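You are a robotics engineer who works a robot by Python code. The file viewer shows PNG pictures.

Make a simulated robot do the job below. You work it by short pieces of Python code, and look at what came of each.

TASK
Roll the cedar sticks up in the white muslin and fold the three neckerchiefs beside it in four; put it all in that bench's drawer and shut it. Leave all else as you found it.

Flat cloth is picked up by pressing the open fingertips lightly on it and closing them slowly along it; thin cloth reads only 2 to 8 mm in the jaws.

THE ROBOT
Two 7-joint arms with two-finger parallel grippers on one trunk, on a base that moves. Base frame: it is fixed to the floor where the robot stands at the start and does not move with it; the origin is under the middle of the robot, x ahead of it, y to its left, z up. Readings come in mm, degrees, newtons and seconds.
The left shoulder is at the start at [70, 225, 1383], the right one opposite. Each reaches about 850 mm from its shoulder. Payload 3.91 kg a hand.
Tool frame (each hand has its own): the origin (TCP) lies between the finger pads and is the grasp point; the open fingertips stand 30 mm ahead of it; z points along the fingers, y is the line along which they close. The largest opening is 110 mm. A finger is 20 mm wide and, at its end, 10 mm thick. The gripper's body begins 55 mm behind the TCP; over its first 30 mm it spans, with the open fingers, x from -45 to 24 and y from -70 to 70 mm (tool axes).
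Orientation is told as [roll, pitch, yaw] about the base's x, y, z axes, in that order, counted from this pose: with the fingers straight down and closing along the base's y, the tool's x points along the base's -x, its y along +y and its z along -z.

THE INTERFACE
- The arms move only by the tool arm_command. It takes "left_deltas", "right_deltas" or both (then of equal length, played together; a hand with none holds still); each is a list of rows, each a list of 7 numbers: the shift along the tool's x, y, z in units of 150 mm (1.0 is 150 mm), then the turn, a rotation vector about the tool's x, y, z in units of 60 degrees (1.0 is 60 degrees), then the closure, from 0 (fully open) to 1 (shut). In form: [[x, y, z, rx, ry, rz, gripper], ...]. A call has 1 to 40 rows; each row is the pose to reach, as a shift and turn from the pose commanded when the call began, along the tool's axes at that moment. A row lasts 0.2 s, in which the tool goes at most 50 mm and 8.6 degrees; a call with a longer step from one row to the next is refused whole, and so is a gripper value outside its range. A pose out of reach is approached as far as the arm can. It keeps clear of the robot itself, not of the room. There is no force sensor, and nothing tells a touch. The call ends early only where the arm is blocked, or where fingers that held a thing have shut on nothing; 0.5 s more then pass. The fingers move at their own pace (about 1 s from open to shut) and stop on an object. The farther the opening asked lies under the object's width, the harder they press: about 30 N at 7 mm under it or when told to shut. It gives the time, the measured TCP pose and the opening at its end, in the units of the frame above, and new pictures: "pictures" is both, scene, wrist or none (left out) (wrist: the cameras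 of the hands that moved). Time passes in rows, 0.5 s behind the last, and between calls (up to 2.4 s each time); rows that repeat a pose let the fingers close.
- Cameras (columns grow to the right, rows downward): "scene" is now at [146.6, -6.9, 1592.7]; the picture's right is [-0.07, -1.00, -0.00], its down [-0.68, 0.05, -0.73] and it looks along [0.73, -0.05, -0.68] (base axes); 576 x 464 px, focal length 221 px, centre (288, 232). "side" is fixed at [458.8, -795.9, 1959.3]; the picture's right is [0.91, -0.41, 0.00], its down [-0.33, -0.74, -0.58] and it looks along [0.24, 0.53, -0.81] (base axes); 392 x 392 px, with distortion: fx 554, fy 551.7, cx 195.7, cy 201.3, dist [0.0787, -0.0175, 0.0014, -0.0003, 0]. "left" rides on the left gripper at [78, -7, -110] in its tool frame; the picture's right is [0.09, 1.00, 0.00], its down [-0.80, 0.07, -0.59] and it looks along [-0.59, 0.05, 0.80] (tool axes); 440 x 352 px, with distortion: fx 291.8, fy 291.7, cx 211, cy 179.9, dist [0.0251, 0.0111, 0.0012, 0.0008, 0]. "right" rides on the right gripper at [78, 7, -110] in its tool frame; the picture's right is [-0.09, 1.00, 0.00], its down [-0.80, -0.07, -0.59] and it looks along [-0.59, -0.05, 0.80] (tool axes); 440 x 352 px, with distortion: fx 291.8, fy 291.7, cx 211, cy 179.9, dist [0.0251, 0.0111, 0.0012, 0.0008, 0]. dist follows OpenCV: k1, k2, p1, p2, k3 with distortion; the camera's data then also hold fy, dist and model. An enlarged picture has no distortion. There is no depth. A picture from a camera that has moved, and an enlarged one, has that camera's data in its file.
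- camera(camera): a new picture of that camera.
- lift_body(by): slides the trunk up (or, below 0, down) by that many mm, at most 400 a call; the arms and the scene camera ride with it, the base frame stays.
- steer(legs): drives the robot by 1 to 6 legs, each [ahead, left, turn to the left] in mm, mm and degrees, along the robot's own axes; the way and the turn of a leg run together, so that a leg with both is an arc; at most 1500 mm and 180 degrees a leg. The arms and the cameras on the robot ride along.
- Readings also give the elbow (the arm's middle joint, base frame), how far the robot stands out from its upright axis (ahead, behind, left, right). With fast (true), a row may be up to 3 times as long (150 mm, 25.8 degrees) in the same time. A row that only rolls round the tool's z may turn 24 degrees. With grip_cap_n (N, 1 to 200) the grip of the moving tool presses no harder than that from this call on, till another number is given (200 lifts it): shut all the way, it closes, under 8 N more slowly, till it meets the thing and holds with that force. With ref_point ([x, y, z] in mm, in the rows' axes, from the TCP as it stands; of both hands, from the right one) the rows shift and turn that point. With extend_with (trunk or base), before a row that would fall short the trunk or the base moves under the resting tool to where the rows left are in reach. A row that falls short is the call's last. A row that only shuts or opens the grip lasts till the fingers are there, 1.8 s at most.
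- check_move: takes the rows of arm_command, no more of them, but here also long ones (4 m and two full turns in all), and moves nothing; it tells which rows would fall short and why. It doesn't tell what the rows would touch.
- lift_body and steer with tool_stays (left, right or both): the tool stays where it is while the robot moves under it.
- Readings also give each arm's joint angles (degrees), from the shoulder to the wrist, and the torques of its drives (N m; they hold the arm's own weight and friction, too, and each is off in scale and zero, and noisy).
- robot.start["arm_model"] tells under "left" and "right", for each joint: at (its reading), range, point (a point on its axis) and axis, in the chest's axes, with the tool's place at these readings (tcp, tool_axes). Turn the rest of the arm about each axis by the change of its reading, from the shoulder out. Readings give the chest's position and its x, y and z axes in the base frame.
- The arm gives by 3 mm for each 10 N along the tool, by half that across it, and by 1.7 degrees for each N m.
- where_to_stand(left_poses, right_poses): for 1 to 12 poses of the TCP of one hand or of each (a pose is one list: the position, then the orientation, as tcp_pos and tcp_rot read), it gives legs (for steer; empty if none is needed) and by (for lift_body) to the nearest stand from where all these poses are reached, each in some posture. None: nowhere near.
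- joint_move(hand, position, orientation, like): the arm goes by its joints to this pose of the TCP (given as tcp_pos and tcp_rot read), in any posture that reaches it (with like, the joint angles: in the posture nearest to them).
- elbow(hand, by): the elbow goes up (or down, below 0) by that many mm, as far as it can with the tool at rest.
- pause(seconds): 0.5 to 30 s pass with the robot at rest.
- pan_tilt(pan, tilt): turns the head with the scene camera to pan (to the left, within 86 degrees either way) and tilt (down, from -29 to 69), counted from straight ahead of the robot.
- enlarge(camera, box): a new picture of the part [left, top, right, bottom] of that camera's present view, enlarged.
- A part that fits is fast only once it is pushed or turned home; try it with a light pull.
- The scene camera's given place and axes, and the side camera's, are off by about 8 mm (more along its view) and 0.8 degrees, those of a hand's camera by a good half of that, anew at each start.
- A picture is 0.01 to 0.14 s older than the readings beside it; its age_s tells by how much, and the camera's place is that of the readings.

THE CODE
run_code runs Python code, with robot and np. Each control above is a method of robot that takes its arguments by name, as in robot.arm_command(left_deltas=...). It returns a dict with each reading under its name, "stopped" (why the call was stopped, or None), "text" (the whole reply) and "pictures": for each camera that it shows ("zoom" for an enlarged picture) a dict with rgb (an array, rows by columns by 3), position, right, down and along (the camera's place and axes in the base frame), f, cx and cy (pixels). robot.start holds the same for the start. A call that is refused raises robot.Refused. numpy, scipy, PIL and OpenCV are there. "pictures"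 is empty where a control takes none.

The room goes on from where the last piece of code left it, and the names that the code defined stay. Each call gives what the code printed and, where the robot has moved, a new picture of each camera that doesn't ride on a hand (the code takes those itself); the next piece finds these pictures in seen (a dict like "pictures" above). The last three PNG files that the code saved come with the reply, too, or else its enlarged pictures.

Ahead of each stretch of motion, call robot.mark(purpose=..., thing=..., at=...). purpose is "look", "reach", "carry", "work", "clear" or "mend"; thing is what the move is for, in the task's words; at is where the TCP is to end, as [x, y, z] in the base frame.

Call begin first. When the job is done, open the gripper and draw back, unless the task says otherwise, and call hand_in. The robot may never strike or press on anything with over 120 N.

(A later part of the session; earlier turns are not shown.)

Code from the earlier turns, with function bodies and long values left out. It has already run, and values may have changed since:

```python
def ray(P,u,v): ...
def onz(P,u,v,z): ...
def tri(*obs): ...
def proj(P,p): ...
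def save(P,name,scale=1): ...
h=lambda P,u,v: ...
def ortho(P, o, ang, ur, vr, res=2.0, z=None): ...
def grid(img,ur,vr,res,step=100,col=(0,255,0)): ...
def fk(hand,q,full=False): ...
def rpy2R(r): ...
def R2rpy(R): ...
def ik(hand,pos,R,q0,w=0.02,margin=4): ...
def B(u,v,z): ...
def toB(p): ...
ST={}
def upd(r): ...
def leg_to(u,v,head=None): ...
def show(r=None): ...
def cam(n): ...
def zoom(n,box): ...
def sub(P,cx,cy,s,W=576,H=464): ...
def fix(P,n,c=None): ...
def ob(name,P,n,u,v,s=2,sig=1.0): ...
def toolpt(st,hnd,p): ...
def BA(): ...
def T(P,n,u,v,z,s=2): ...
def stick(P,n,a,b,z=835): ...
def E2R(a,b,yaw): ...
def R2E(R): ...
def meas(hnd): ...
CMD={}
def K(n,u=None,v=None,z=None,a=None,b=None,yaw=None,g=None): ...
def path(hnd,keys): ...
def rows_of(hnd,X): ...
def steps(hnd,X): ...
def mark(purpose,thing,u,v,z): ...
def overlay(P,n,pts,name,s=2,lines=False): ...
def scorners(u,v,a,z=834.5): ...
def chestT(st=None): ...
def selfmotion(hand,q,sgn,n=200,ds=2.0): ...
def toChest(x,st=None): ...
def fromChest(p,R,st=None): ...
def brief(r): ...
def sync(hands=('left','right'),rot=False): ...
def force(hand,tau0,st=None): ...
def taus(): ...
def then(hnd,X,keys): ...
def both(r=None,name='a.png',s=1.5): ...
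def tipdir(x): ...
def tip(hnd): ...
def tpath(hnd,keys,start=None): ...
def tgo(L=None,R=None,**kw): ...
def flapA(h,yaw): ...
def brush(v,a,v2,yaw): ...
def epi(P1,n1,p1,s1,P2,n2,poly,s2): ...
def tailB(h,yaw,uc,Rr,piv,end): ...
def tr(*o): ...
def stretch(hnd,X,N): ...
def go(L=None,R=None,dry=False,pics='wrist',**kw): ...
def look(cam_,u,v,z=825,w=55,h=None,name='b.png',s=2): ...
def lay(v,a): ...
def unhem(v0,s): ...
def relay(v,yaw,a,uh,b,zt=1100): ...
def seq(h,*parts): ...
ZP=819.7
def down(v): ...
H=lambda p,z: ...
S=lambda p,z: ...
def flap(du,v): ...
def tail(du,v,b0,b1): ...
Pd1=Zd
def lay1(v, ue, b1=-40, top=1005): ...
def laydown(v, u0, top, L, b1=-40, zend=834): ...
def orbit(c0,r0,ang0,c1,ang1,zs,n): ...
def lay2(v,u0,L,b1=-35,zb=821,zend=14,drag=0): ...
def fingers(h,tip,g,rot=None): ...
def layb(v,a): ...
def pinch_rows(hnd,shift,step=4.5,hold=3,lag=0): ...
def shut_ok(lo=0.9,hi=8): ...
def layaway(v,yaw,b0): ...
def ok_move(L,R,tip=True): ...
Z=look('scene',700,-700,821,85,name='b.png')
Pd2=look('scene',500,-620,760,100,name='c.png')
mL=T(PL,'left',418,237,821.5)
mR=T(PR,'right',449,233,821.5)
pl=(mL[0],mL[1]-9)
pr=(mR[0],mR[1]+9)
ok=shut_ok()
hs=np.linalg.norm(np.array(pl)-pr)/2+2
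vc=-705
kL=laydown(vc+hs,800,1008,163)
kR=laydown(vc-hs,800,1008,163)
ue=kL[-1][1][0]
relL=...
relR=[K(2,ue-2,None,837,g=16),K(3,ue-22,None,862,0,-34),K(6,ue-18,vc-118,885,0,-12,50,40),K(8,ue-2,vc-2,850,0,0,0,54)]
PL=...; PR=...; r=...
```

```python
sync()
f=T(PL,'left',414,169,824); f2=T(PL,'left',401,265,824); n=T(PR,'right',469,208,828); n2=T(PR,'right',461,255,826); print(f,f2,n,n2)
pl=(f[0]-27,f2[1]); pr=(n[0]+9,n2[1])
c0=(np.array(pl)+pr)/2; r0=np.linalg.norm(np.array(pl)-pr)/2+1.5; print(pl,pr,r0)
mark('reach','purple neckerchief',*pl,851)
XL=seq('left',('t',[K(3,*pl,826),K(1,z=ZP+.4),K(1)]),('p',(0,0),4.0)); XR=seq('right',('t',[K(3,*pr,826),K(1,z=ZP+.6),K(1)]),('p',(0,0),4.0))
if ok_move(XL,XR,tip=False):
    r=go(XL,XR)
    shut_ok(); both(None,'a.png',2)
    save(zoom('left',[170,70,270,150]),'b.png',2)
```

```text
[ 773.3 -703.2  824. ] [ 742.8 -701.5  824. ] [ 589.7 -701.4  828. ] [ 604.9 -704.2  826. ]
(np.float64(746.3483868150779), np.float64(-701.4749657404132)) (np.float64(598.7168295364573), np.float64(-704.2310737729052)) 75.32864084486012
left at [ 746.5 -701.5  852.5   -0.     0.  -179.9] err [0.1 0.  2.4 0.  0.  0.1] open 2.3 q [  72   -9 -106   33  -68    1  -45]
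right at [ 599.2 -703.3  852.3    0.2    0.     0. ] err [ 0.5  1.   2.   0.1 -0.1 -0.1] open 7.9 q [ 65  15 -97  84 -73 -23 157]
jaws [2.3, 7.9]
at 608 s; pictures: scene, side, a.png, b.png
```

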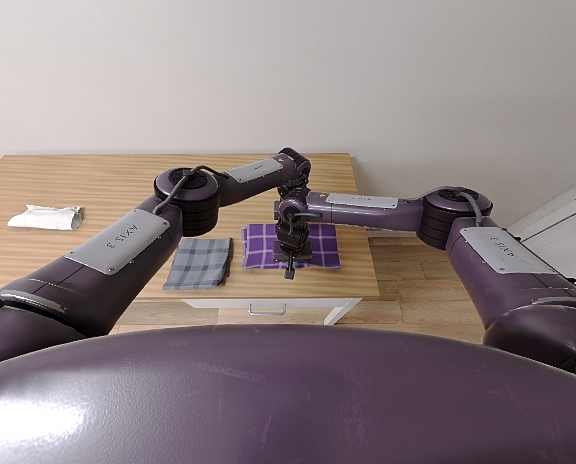

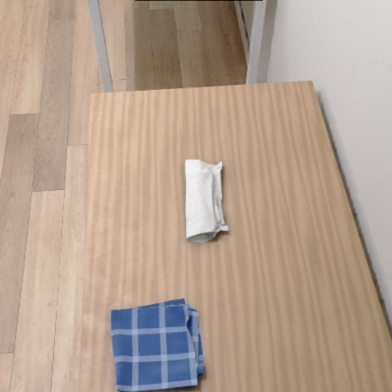

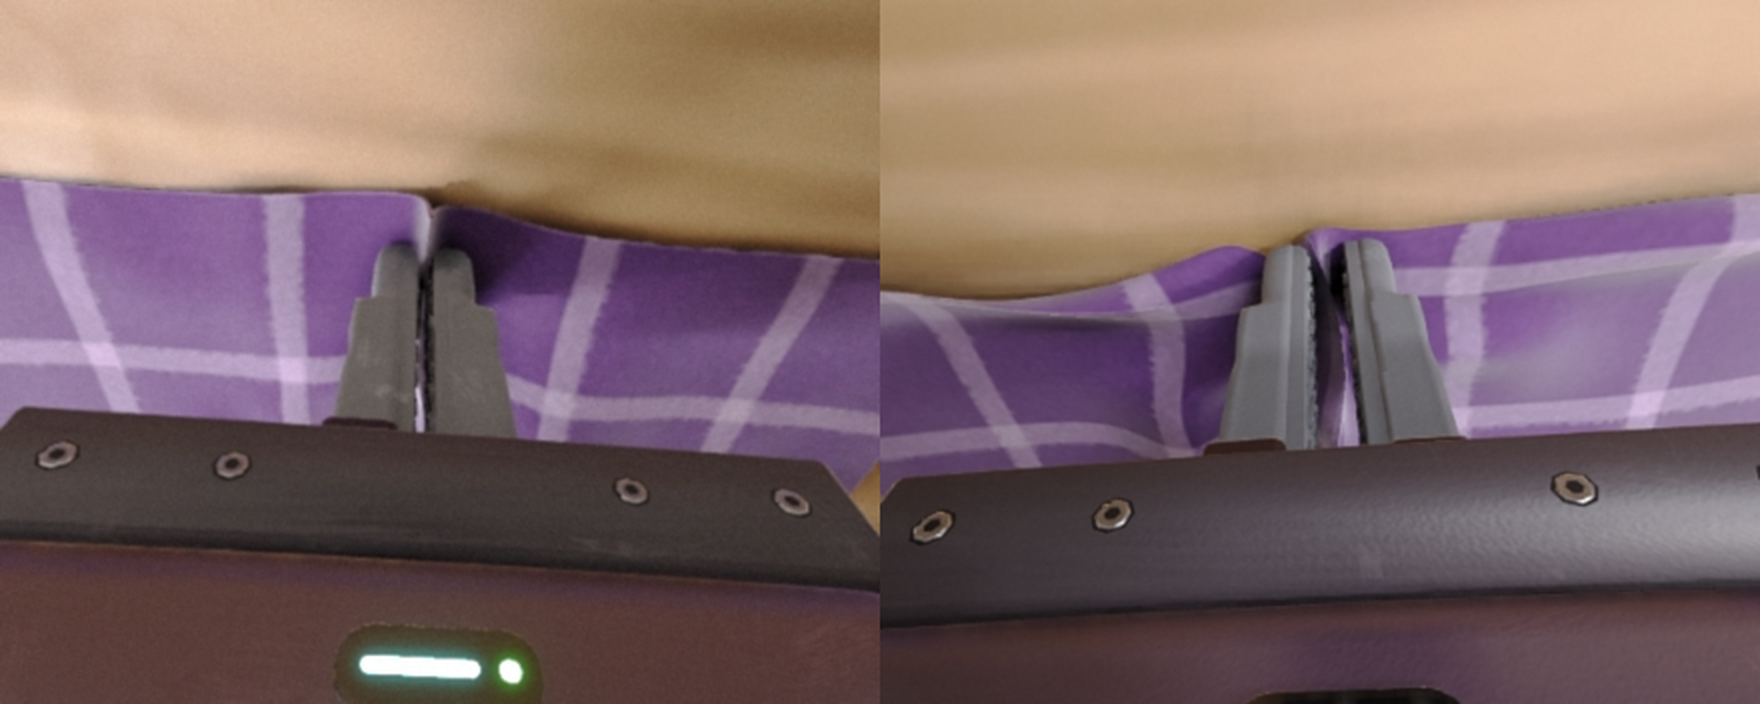

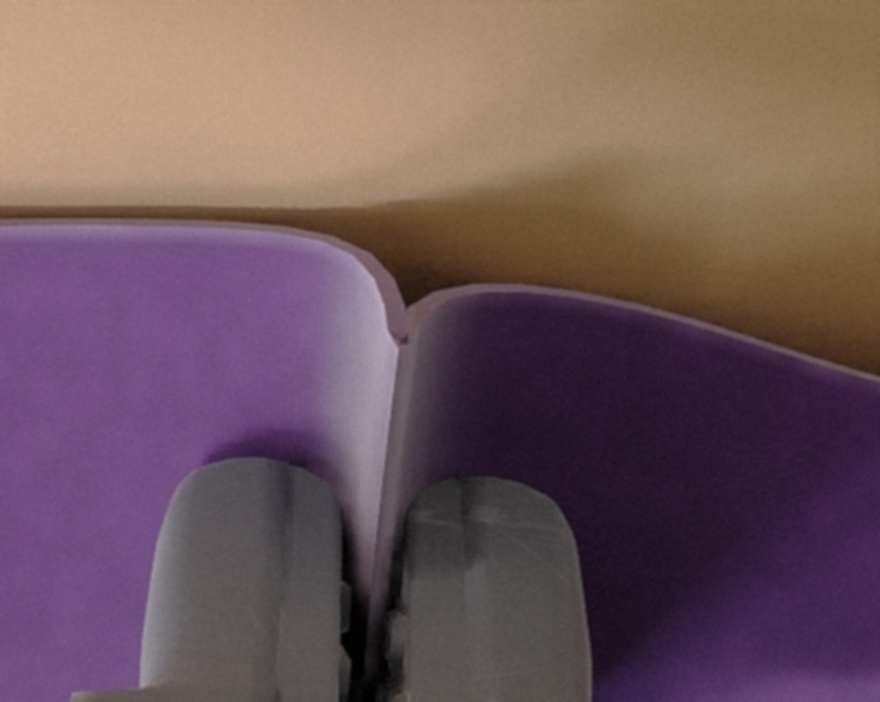

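```python
Z2=look('scene',690,vc,821,85,name='b.png')
```

```text
at 608 s; pictures: b.png
```

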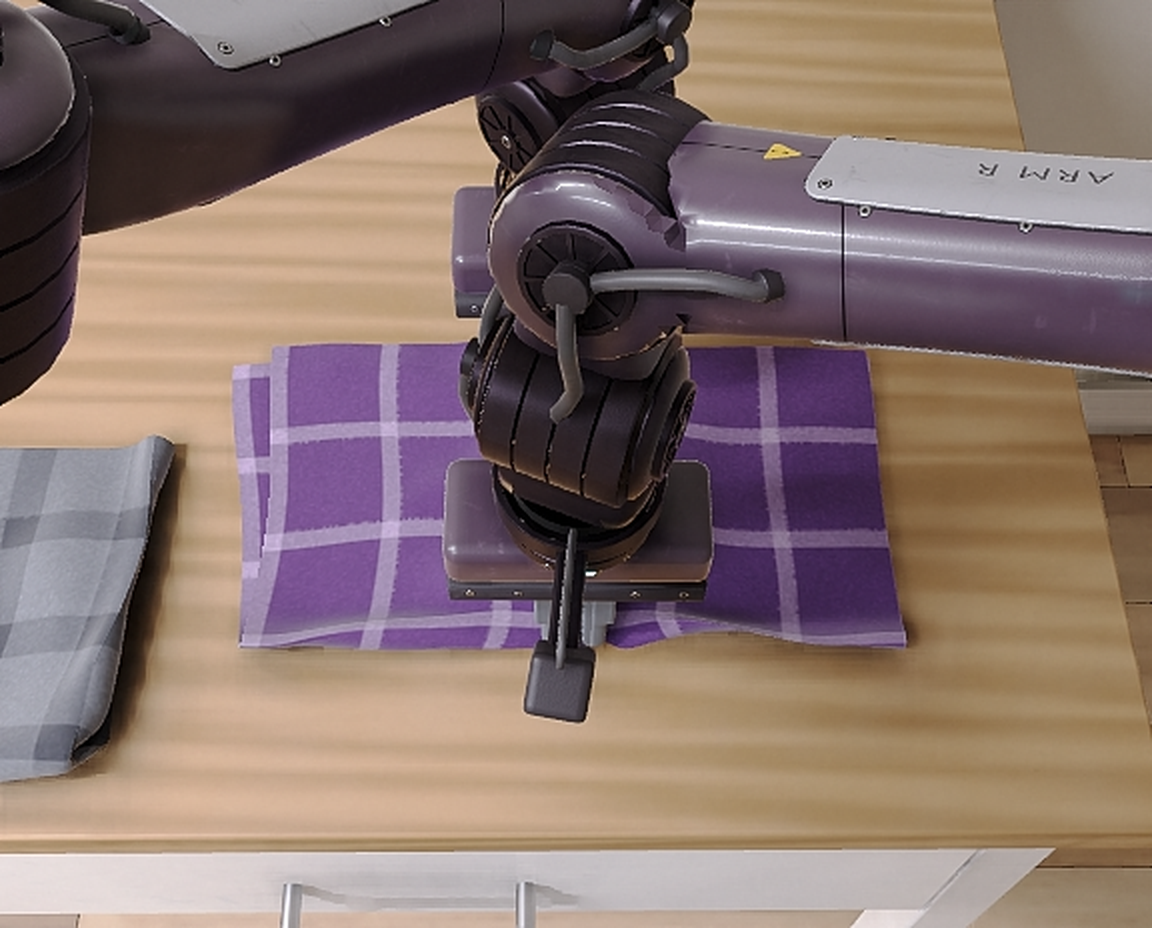

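```python
pl2=(725,pl[1]-1)
k1=[K(4,None,None,ZP+.8,g=50),K(2,None,None,830,g=54),K(3,*pl2,831,0,4)]
if ok_move(k1+[K(2,z=ZP+1)],None):
    mark('mend','purple neckerchief',*pl2,861)
    r=tgo(k1,None)
    PL=r['pictures']['left']; save(PL,'a.png',2)
    Z2=look('scene',690,vc,821,85,name='b.png')
```

```text
left at [ 726.4 -701.8  861.3   -0.     4.  -179.9] err [-0.7  0.7  0.4 -0.  -0.   0.1] open 53.1 q [  73   -8 -105   37  -72    2  -43]
at 611 s; pictures: scene, side, a.png, b.png
```

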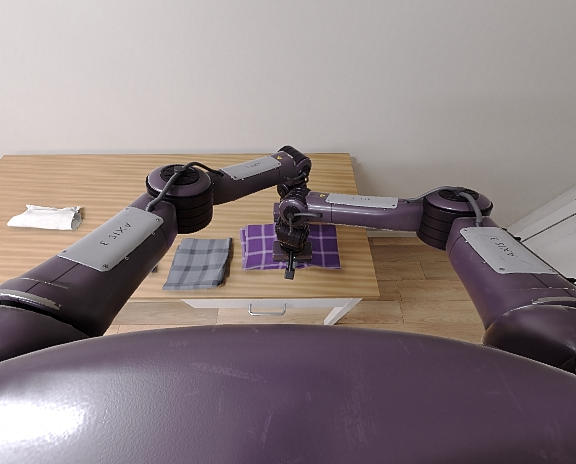

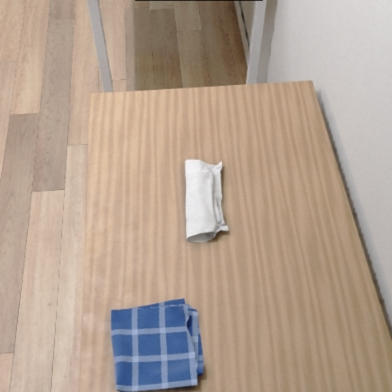

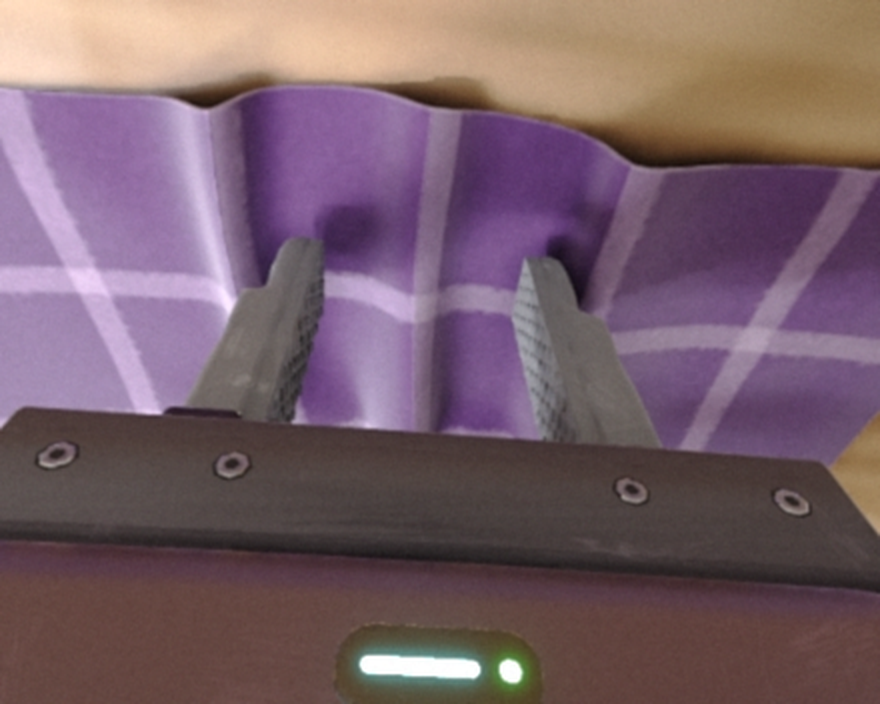

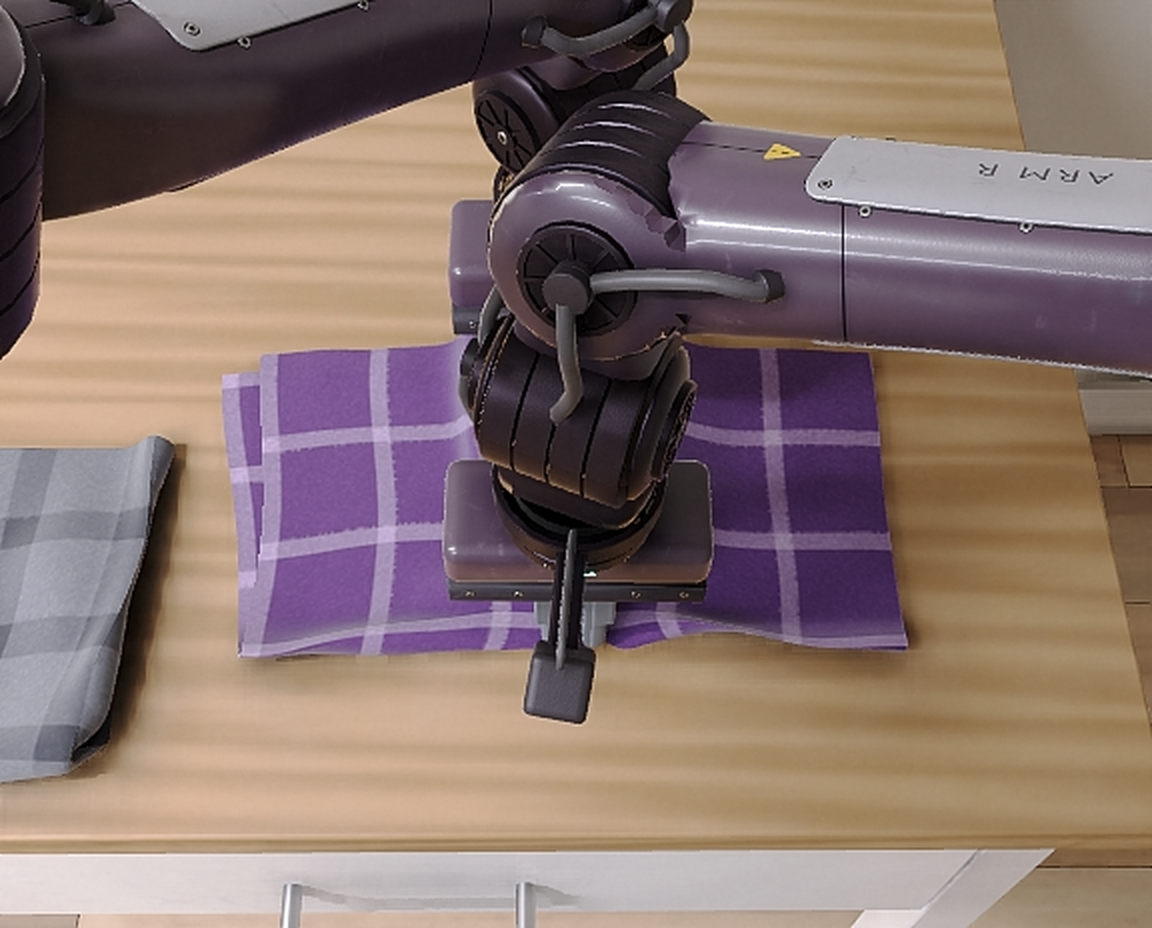

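```python
m=T(PL,'left',416,268,827); print(m)
pl=(725,m[1])
mark('mend','purple neckerchief',*pl,851)
r=go(seq('left',('t',[K(2,*pl,824,g=54),K(1,z=ZP+.3),K(1)]),('p',(0,0),4.0)),None,pics='none')
shut_ok(); both(None,'a.png',2)
Z2=look('scene',690,vc,821,85,name='b.png')
```

```text
[ 725.2 -700.7  827. ]
left at [ 727.1 -701.8  853.    -0.3    4.  -180. ] err [-0.  -1.1  3.1 -0.3 -0.   0.1] open 5.9 q [  72   -8 -105   35  -70    2  -45]
jaws [5.9, 7.9]
at 615 s; pictures: scene, side, a.png, b.png
```

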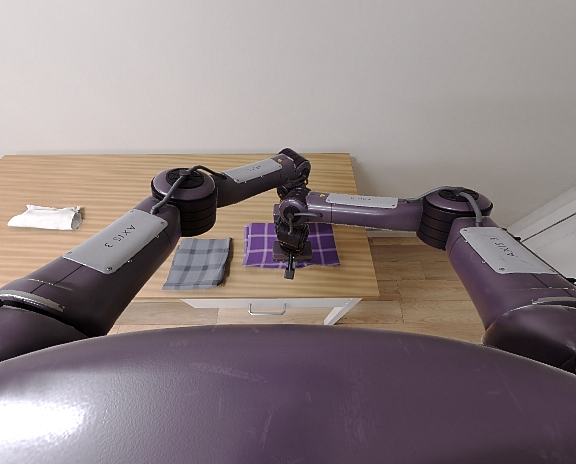

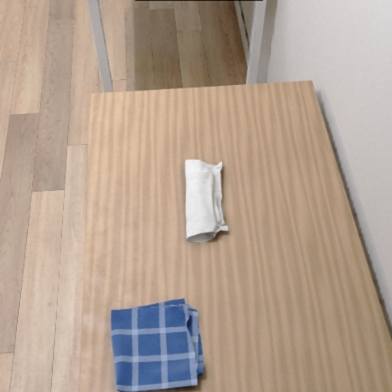

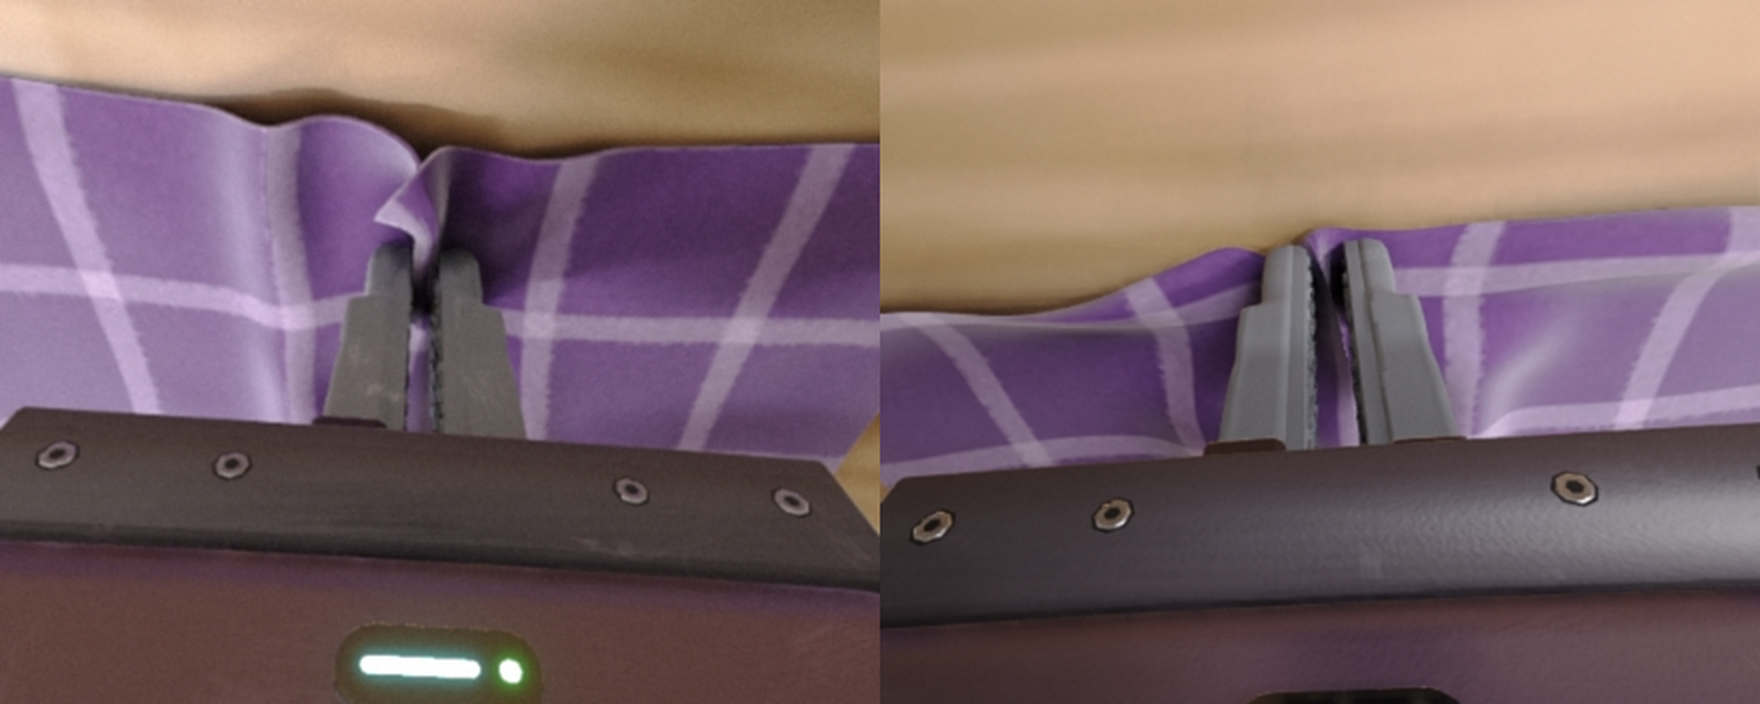

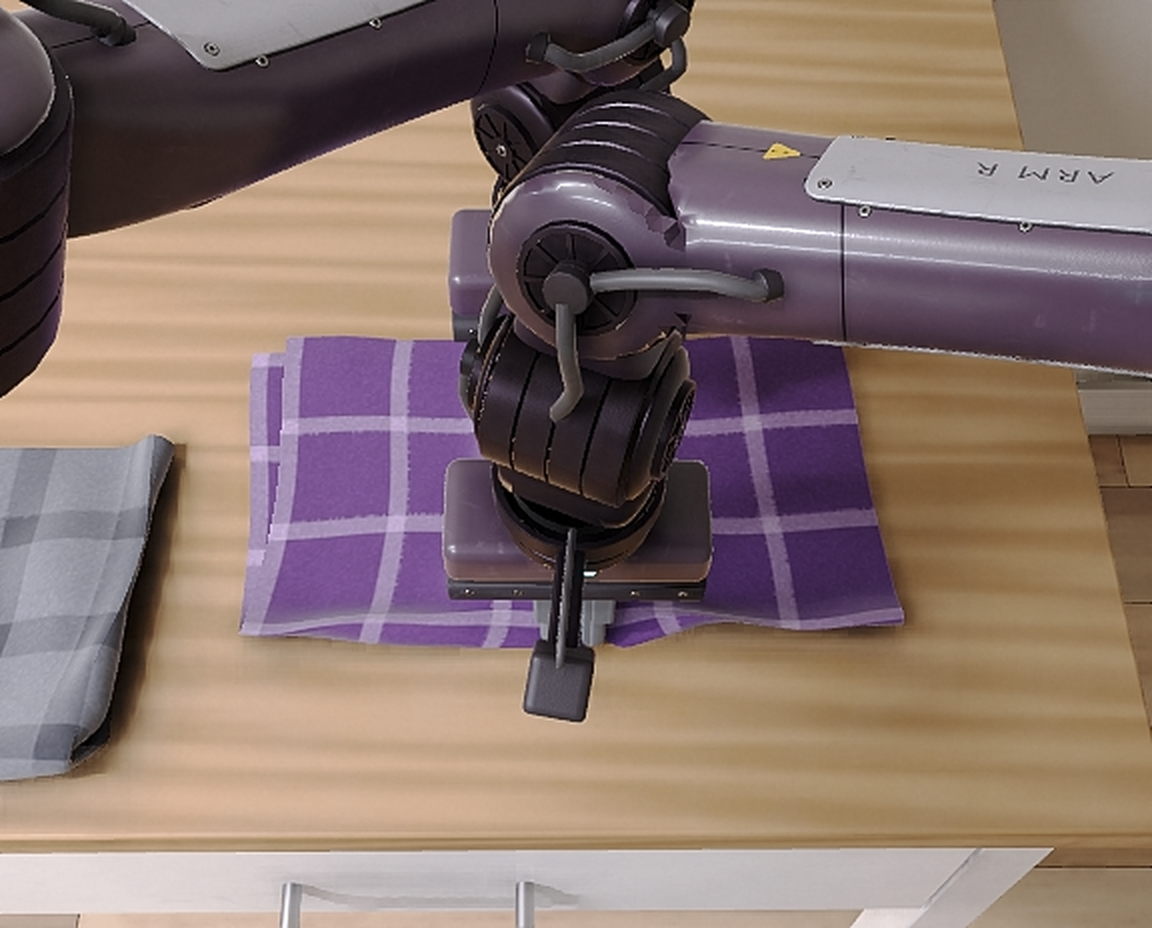

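```python
def orbit(c0,r0,ang0,c1,ang1,zs,n,lean=0):
    L=[];R=[]
    for f,z,k in zip(np.linspace(0,1,len(zs)+1)[1:],zs,n):
        c=np.array(c0)*(1-f)+np.array(c1)*f; a=ang0+(ang1-ang0)*f; e=np.array([np.cos(np.radians(a)),np.sin(np.radians(a))]); d=r0*e
        L.append(K(k,*(c+d),z,-lean*e[1],lean*e[0],-180+a)); R.append(K(k,*(c-d),z,lean*e[1],-lean*e[0],a))
    return L,R
c0=(np.array(pl)+pr)/2; r0=np.linalg.norm(np.array(pl)-pr)/2+1.5; print(r0)
vp=-690
mark('work','purple neckerchief',*pl,895)
r=tgo([K(4,z=862)],[K(4,z=862)])
both(r,'c.png',2); print(ST['left_opening'],ST['right_opening'])
upL=[K(4,pl[0]+1,pl[1],960)]; upR=[K(4,pr[0]-1,pr[1],960,0,-3)]
oL,oR=orbit(c0,r0,1,(765,vp),90,[1000,1008,1008,1005],[3,3,3,4],lean=4)
if ST['left_opening']>3.4 and ok_move(upL+oL,upR+oR):
    mark('work','purple neckerchief',765,vp+r0,1035)
    r=tgo(upL+oL,upR+oR)
    both(r,'a.png',2); show()
    Z1=look('scene',755,vp,920,80,name='b.png')
```

```text
64.6664719644533
left at [ 726.6 -699.5  892.1   -0.1    4.2  179.9] err [ -0.5   1.2   0.2  -0.1   0.2 359.9] open 3.6 q [  76   -4 -102   44  -75    1  -41]
right at [ 599.5 -704.2  892.2    0.1   -0.1    0. ] err [ 0.8  0.1  0.2 -0.  -0.2 -0.1] open 5.0 q [ 71  16 -99  90 -76 -18 164]
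3.6 5.0
stretched to 20
20 rows {'left': (np.float64(27.8), np.float64(8.4)), 'right': (np.float64(27.8), np.float64(8.3))}
right hand would fall short: row 5 (row 5: joint 5, 7 at its end (1 is at the shoulder); short by 11.0 mm and 1.0 degrees; the last pose is in reach with the trunk moved by -150.0 mm; with extend_with the robot looks for a place from which the rows are in reach)
at 617 s; pictures: scene, side, c.png
```

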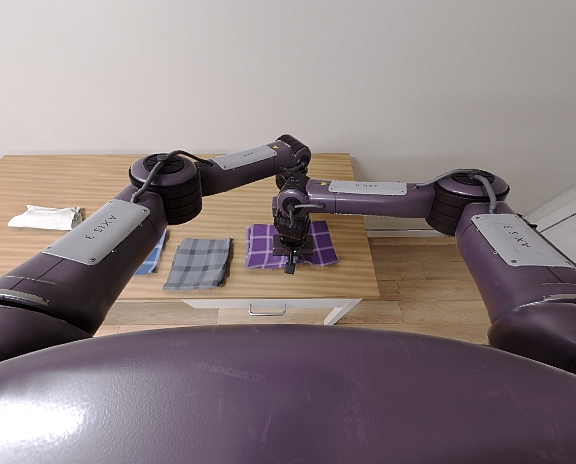

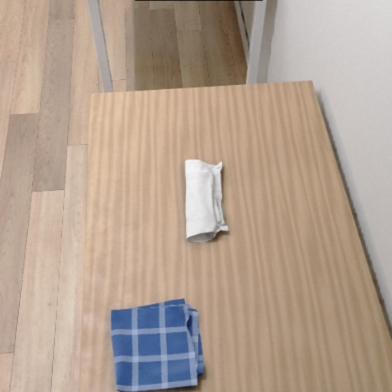

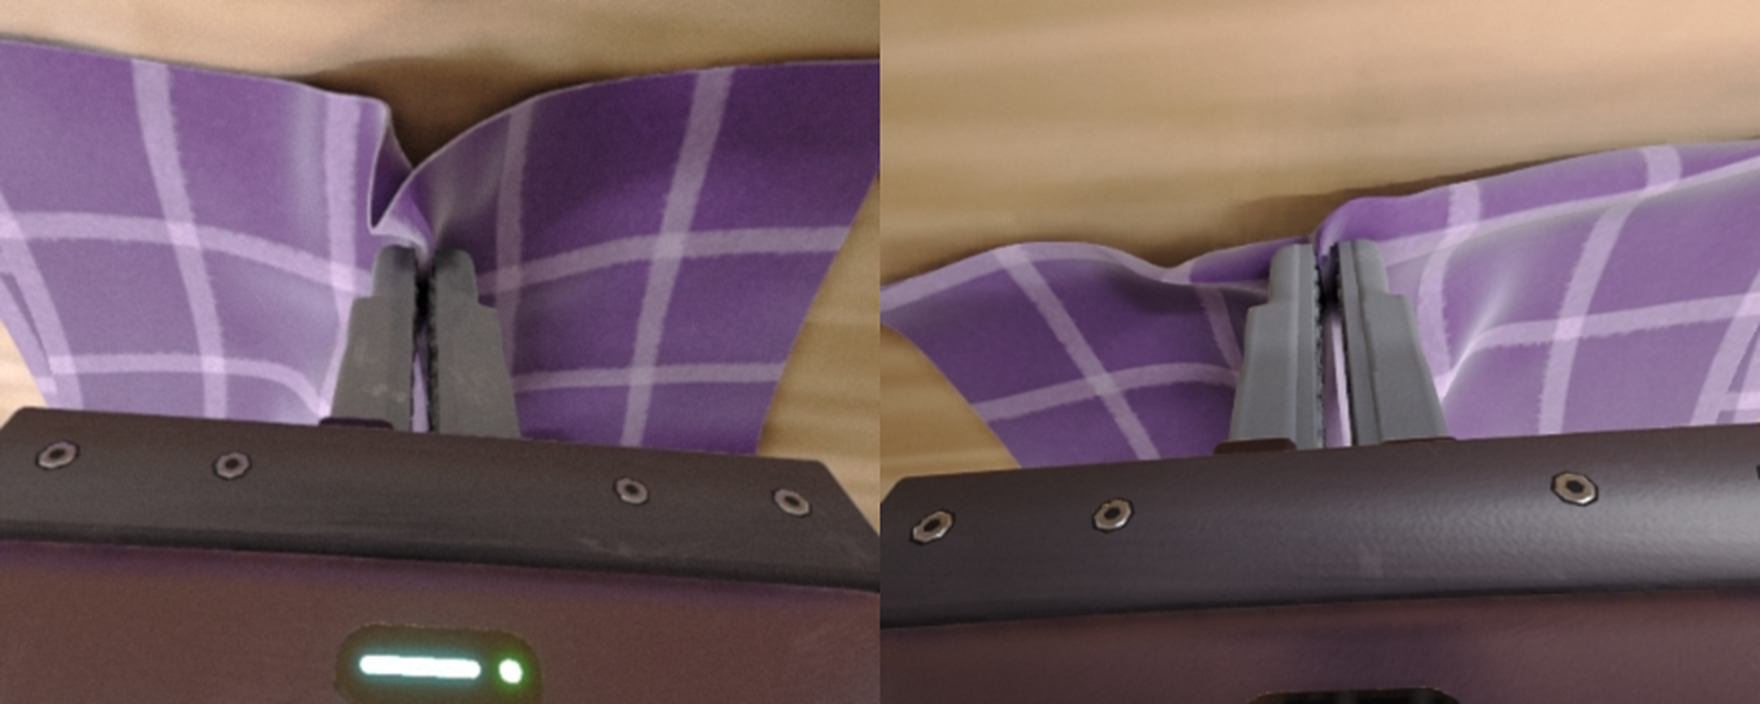

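```python
c1=np.array([765,vp])
uL,uR=orbit(c0,r0,1,c0+0.12*(c1-c0),12,[950],[4],lean=3)
oL,oR=orbit(c0+0.12*(c1-c0),r0,12,c1,90,[1000,1008,1008,1005],[3,3,3,4],lean=4)
if ok_move(uL+oL,uR+oR):
    mark('work','purple neckerchief',765,vp+r0,1035)
    r=tgo(uL+oL,uR+oR)
    both(r,'a.png',2); show()
    Z1=look('scene',755,vp,920,80,name='b.png')
```

```text
left at [ 764.9 -622.8 1035.1   -4.1    0.2  -90. ] err [-0.1  0.4  0.2 -0.1  0.2 -0. ] open 3.6 q [  98   14 -109   70  -73   16   56]
right at [ 765.1 -755.8 1035.6    3.9   -0.1   90. ] err [ 0.1  1.   0.7 -0.1 -0.1 -0. ] open 2.0 q [ 106   12 -122   74  -62   24   63]
left [ 764.9 -622.8 1035.1] [ -0.2  -4.1 -90. ] open 3.6 q [  98.   14. -109.   70.  -73.   16.   56.] elb [ 556. -407. 1361.]
right [ 765.1 -755.8 1035.6] [-0.1 -3.9 90. ] open 2.0 q [ 106.   12. -122.   74.  -62.   24.   63.] elb [ 551. -960. 1395.]
t 620.4 base [ 194.6 -689.1] -19.5 chest z 1324.0 stopped None
at 621 s; pictures: scene, side, a.png, b.png
```

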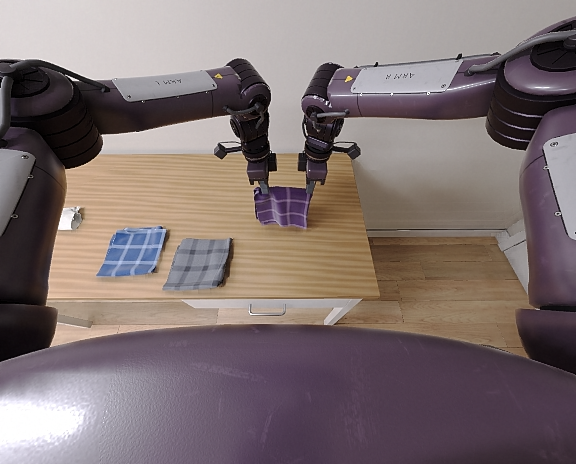

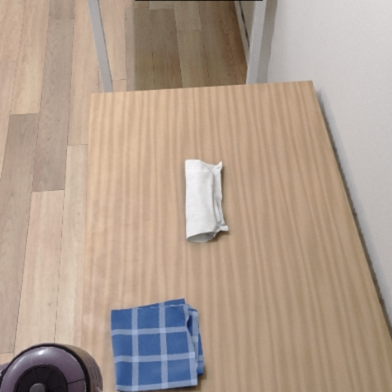

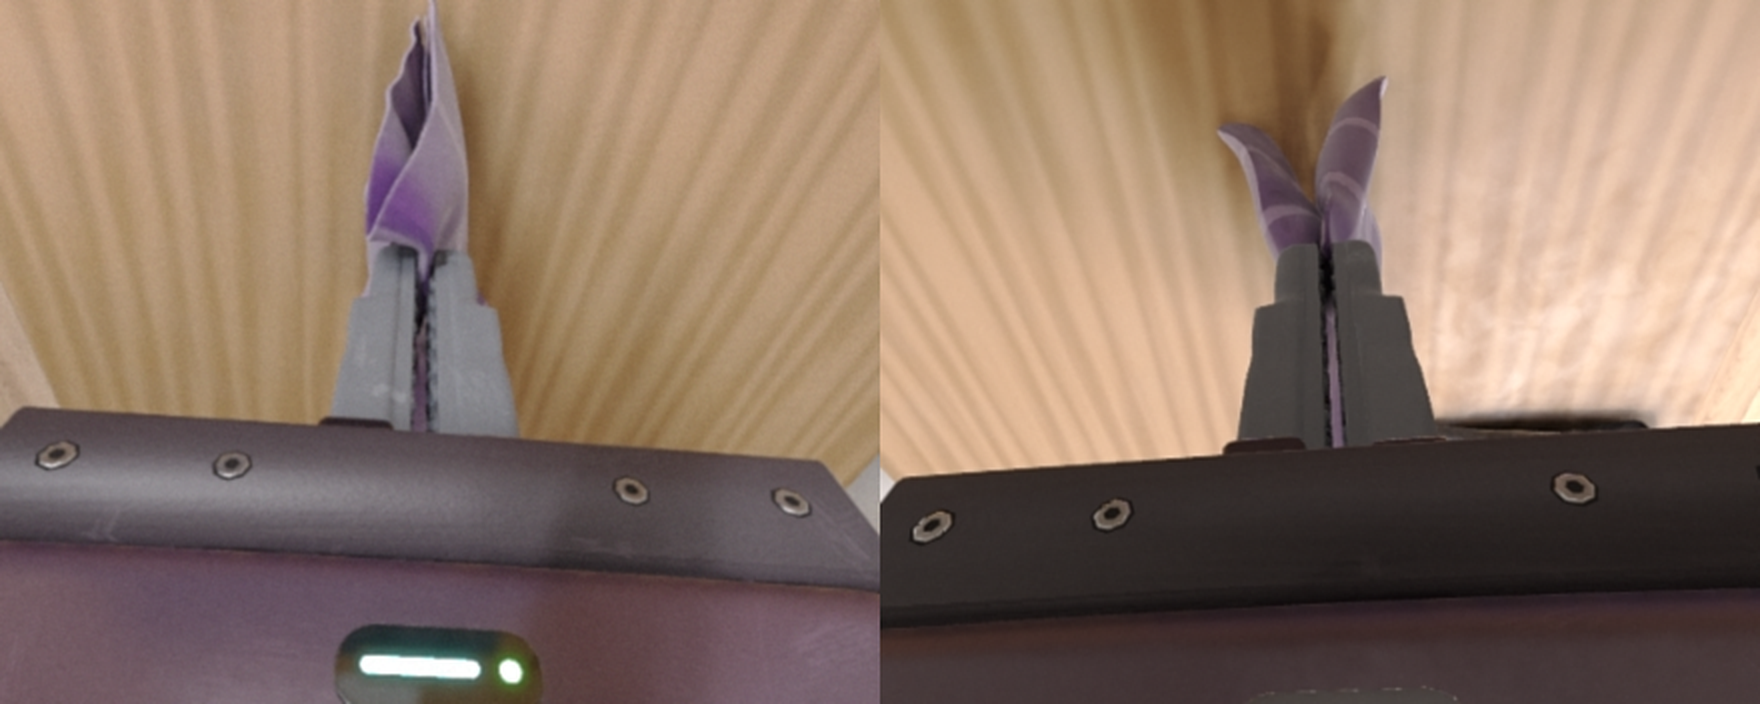

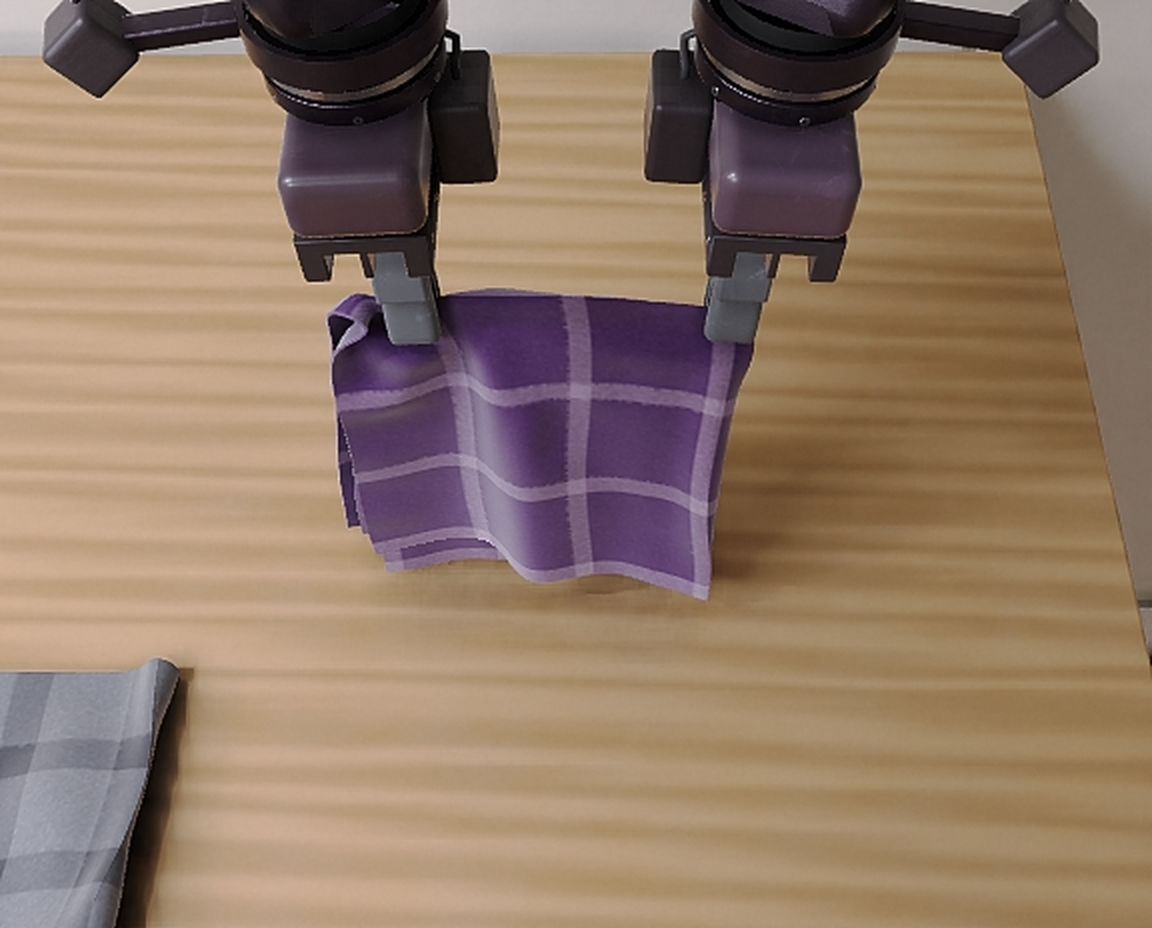

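```python
def seta(keys,a):
    for k in keys: k[1][3]=a
    return keys
kL=seta(lay2(vp+r0+1.5,765,163,b1=-36,drag=8,zend=13),-4); kR=seta(lay2(vp-r0-1.5,765,163,b1=-36,drag=8,zend=13),4)
ue=kL[-1][1][0]; print(ue)
relL=[K(2,ue-2,None,838,g=18),K(3,ue-16,vp+r0+6,866,-4,-30),K(6,560,-490,915,0,-15,-90,40)]
relR=[K(2,ue-2,None,838,g=18),K(3,ue-16,vp-r0-6,866,4,-30),K(6,560,-850,915,0,-15,90,40)]
XL=seq('left',('t',kL),('t',relL)); XR=seq('right',('t',kR),('t',relR))
if ok_move(XL,XR,tip=False):
    mark('work','purple neckerchief',ue-18,vp+r0,858)
    r=tgo(kL,kR); both(r,'a.png',2)
    mark('clear','purple neckerchief',552,-490,944)
    r=tgo(relL,relR); show()
    Z1=look('scene',630,vp,821,55,name='b.png')
```

```text
550
left at [ 531.3 -621.4  859.4   -4.2  -35.8  -90. ] err [-1.1  0.7  1.2 -0.2  0.2 -0. ] open 3.6 q [  75   20 -131  116  -44  -68   86]
right at [ 532.3 -756.2  859.7    4.4  -36.    90.4] err [-0.   1.7  1.5  0.4  0.   0.4] open 2.0 q [  77   17 -134  116  -46  -67   90]
left at [ 552.4 -489.8  944.4    0.1  -15.1  -89.9] err [ 0.1  0.2  0.4  0.1 -0.1  0.1] open 38.6 q [  90   56 -119  130  -61  -33   67]
right at [ 552.  -849.6  944.3    0.   -15.3   89.8] err [-0.3  0.4  0.3  0.  -0.3 -0.2] open 40.9 q [  90   46 -120  129  -63  -33   78]
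left [ 552.4 -489.8  944.4] [ 15.1   0.1 -89.9] open 38.6 q [  90.   56. -119.  130.  -61.  -33.   67.] elb [ 443. -224. 1313.]
right [ 552.  -849.6  944.3] [-15.3  -0.1  89.8] open 40.9 q [  90.   46. -120.  129.  -63.  -33.   78.] elb [  484. -1118.  1316.]
t 628.3 base [ 194.6 -689.1] -19.5 chest z 1324.0 stopped None
at 628 s; pictures: scene, side, a.png, b.png
```

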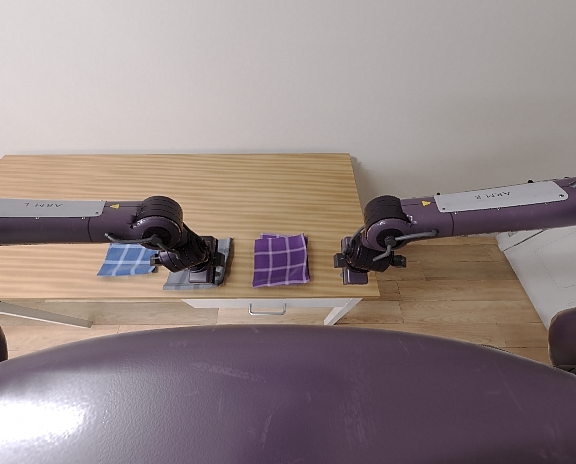

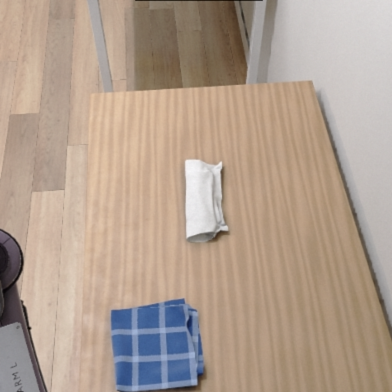

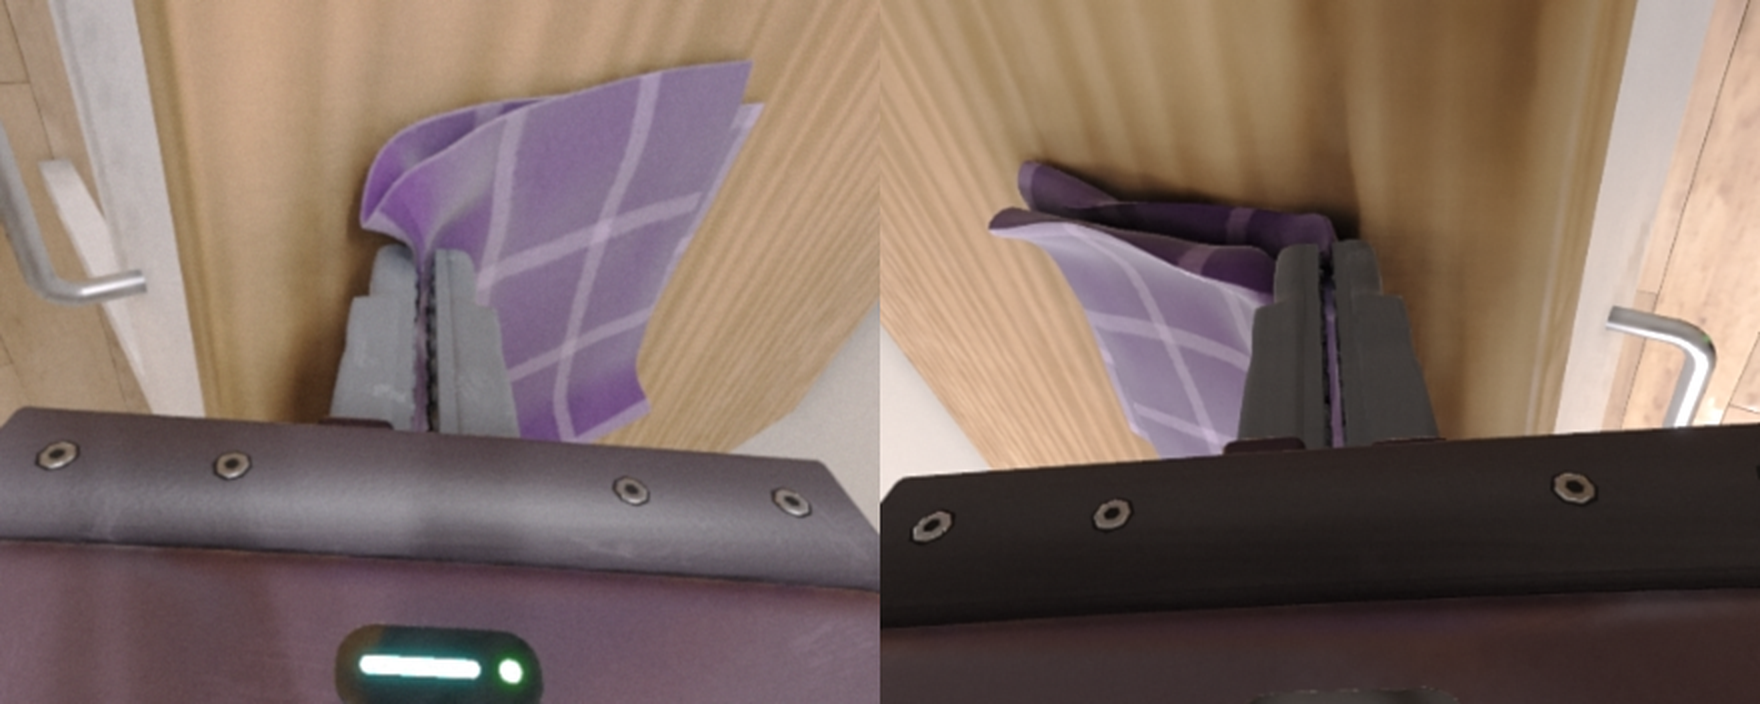

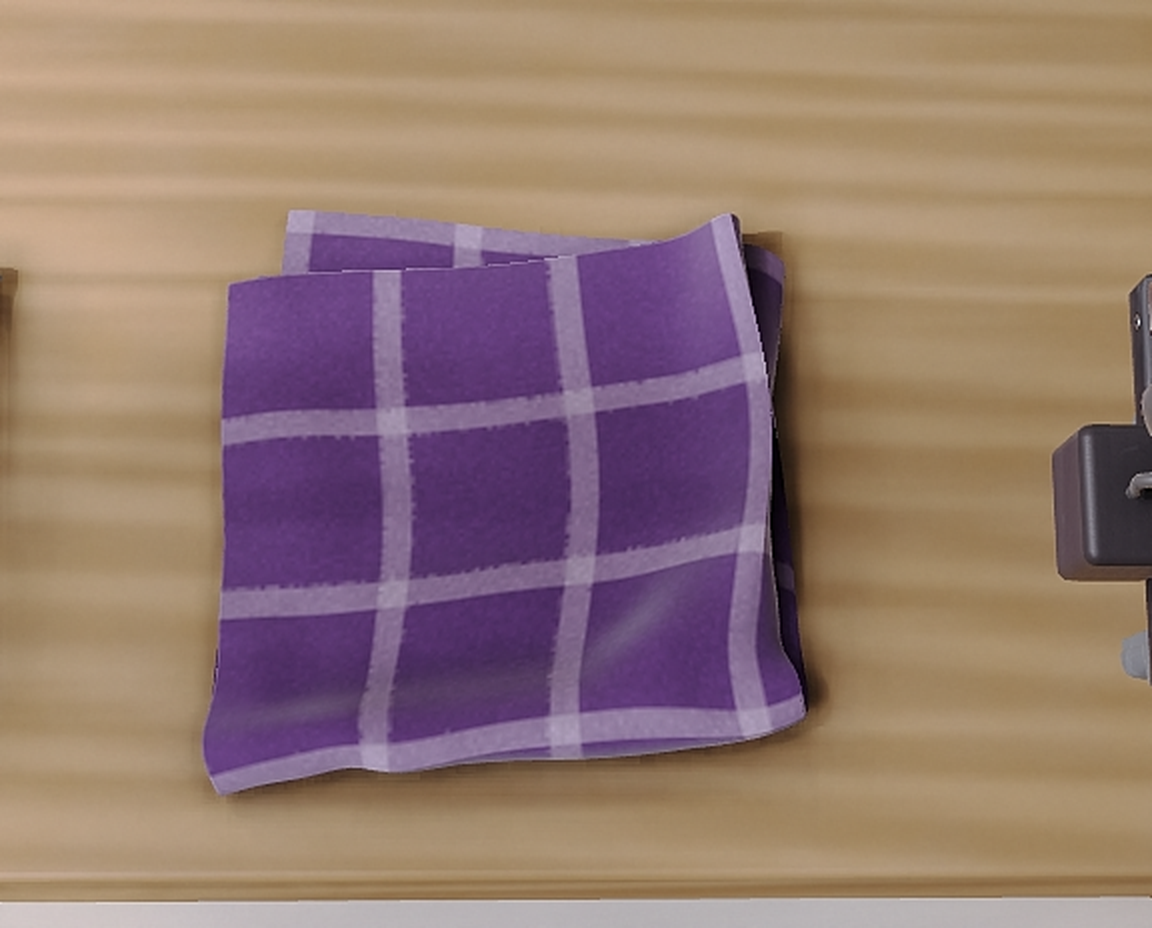

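```python
print('purple',[T(Z1,'scene',*p,828) for p in [(222,794),(804,718),(730,214),(230,285),(289,210)]]); Zpu=Z1
bu,bv=toB([*ST['robot x, y, heading'][:2],0])[:2]
for su,sv in [(-70,-420),(-70,-380),(-110,-420)]:
    du,dv=bu-su,bv-sv
    kR=[K(10,440+du,-618+dv,760,0,-45,90,28),K(4,473+du,-618+dv,714),K(12,473-370+du,-618+dv,714)]
    print(su,sv); tgo(None,kR,dry=True)
print({k:ST[k] for k in ST if 'stands' in k or 'out' in k or 'chest' in k})
```

```text
purple [array([ 519.4, -584.4,  828. ]), array([ 544. , -759.6,  828. ]), array([ 722.3, -741.7,  828. ]), array([ 693.2, -572. ,  828. ]), array([ 722.9, -589.8,  828. ])]
-70 -420
26 rows {'right': (np.float64(45.8), np.float64(4.4))}
every row is in reach
-70 -380
26 rows {'right': (np.float64(45.8), np.float64(4.4))}
every row is in reach
-110 -420
26 rows {'right': (np.float64(45.8), np.float64(4.4))}
every row is in reach
{'stands out': [400.0, 260.0, 540.0, 500.0], 'chest position': [-43.7, -714.7, 1324.0], 'chest axes': [[0.9427, -0.3335, -0.0035], [0.3335, 0.9427, -0.0002], [0.0034, -0.001, 1.0]], 'left hand out of reach, approached as far as the arm can': 'row 30 (row 30: joint 3 at its end (1 is at the shoulder); short by 18.0 mm and 2.0 degrees)', 'right hand out of reach, approached as far as the arm can': 'row 30 (row 30: joint 3 at its end (1 is at the shoulder); short by 18.0 mm and 2.0 degrees)', "left joints allow a turn about the tool's z of": [240.0, -110.0], "right joints allow a turn about the tool's z of": [100.0, -260.0]}
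at 628 s; pictures: scene, side
```

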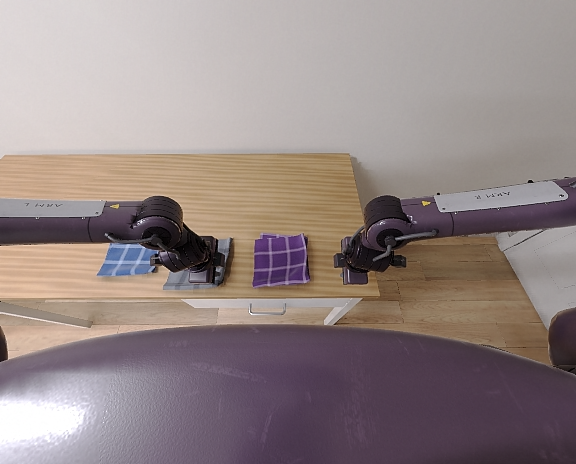

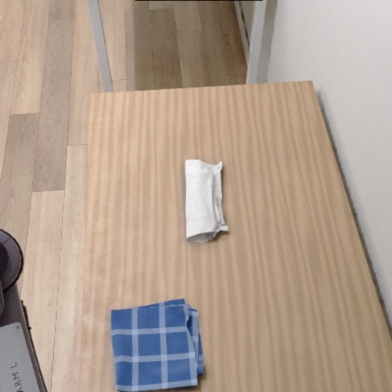

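```python
show()
```

```text
left [ 552.4 -489.8  944.4] [ 15.1   0.1 -89.9] open 38.6 q [  90.   56. -119.  130.  -61.  -33.   67.] elb [ 443. -224. 1313.]
right [ 552.  -849.6  944.3] [-15.3  -0.1  89.8] open 40.9 q [  90.   46. -120.  129.  -63.  -33.   78.] elb [  484. -1118.  1316.]
t 628.3 base [ 194.6 -689.1] -19.5 chest z 1324.0 stopped None
at 628 s; pictures: none, as the robot has not moved
```

```python
print(CMD)
save(cam('scene'),'a.png',2); save(cam('side'),'b.png',2)
```

```text
{'left': array([ 552.2, -490. ,  944. ,    0. ,  -15. ,  -90. ,   40. ]), 'right': array([ 552.2, -850. ,  944. ,    0. ,  -15. ,   90. ,   40. ])}
at 628 s; pictures: a.png, b.png
```

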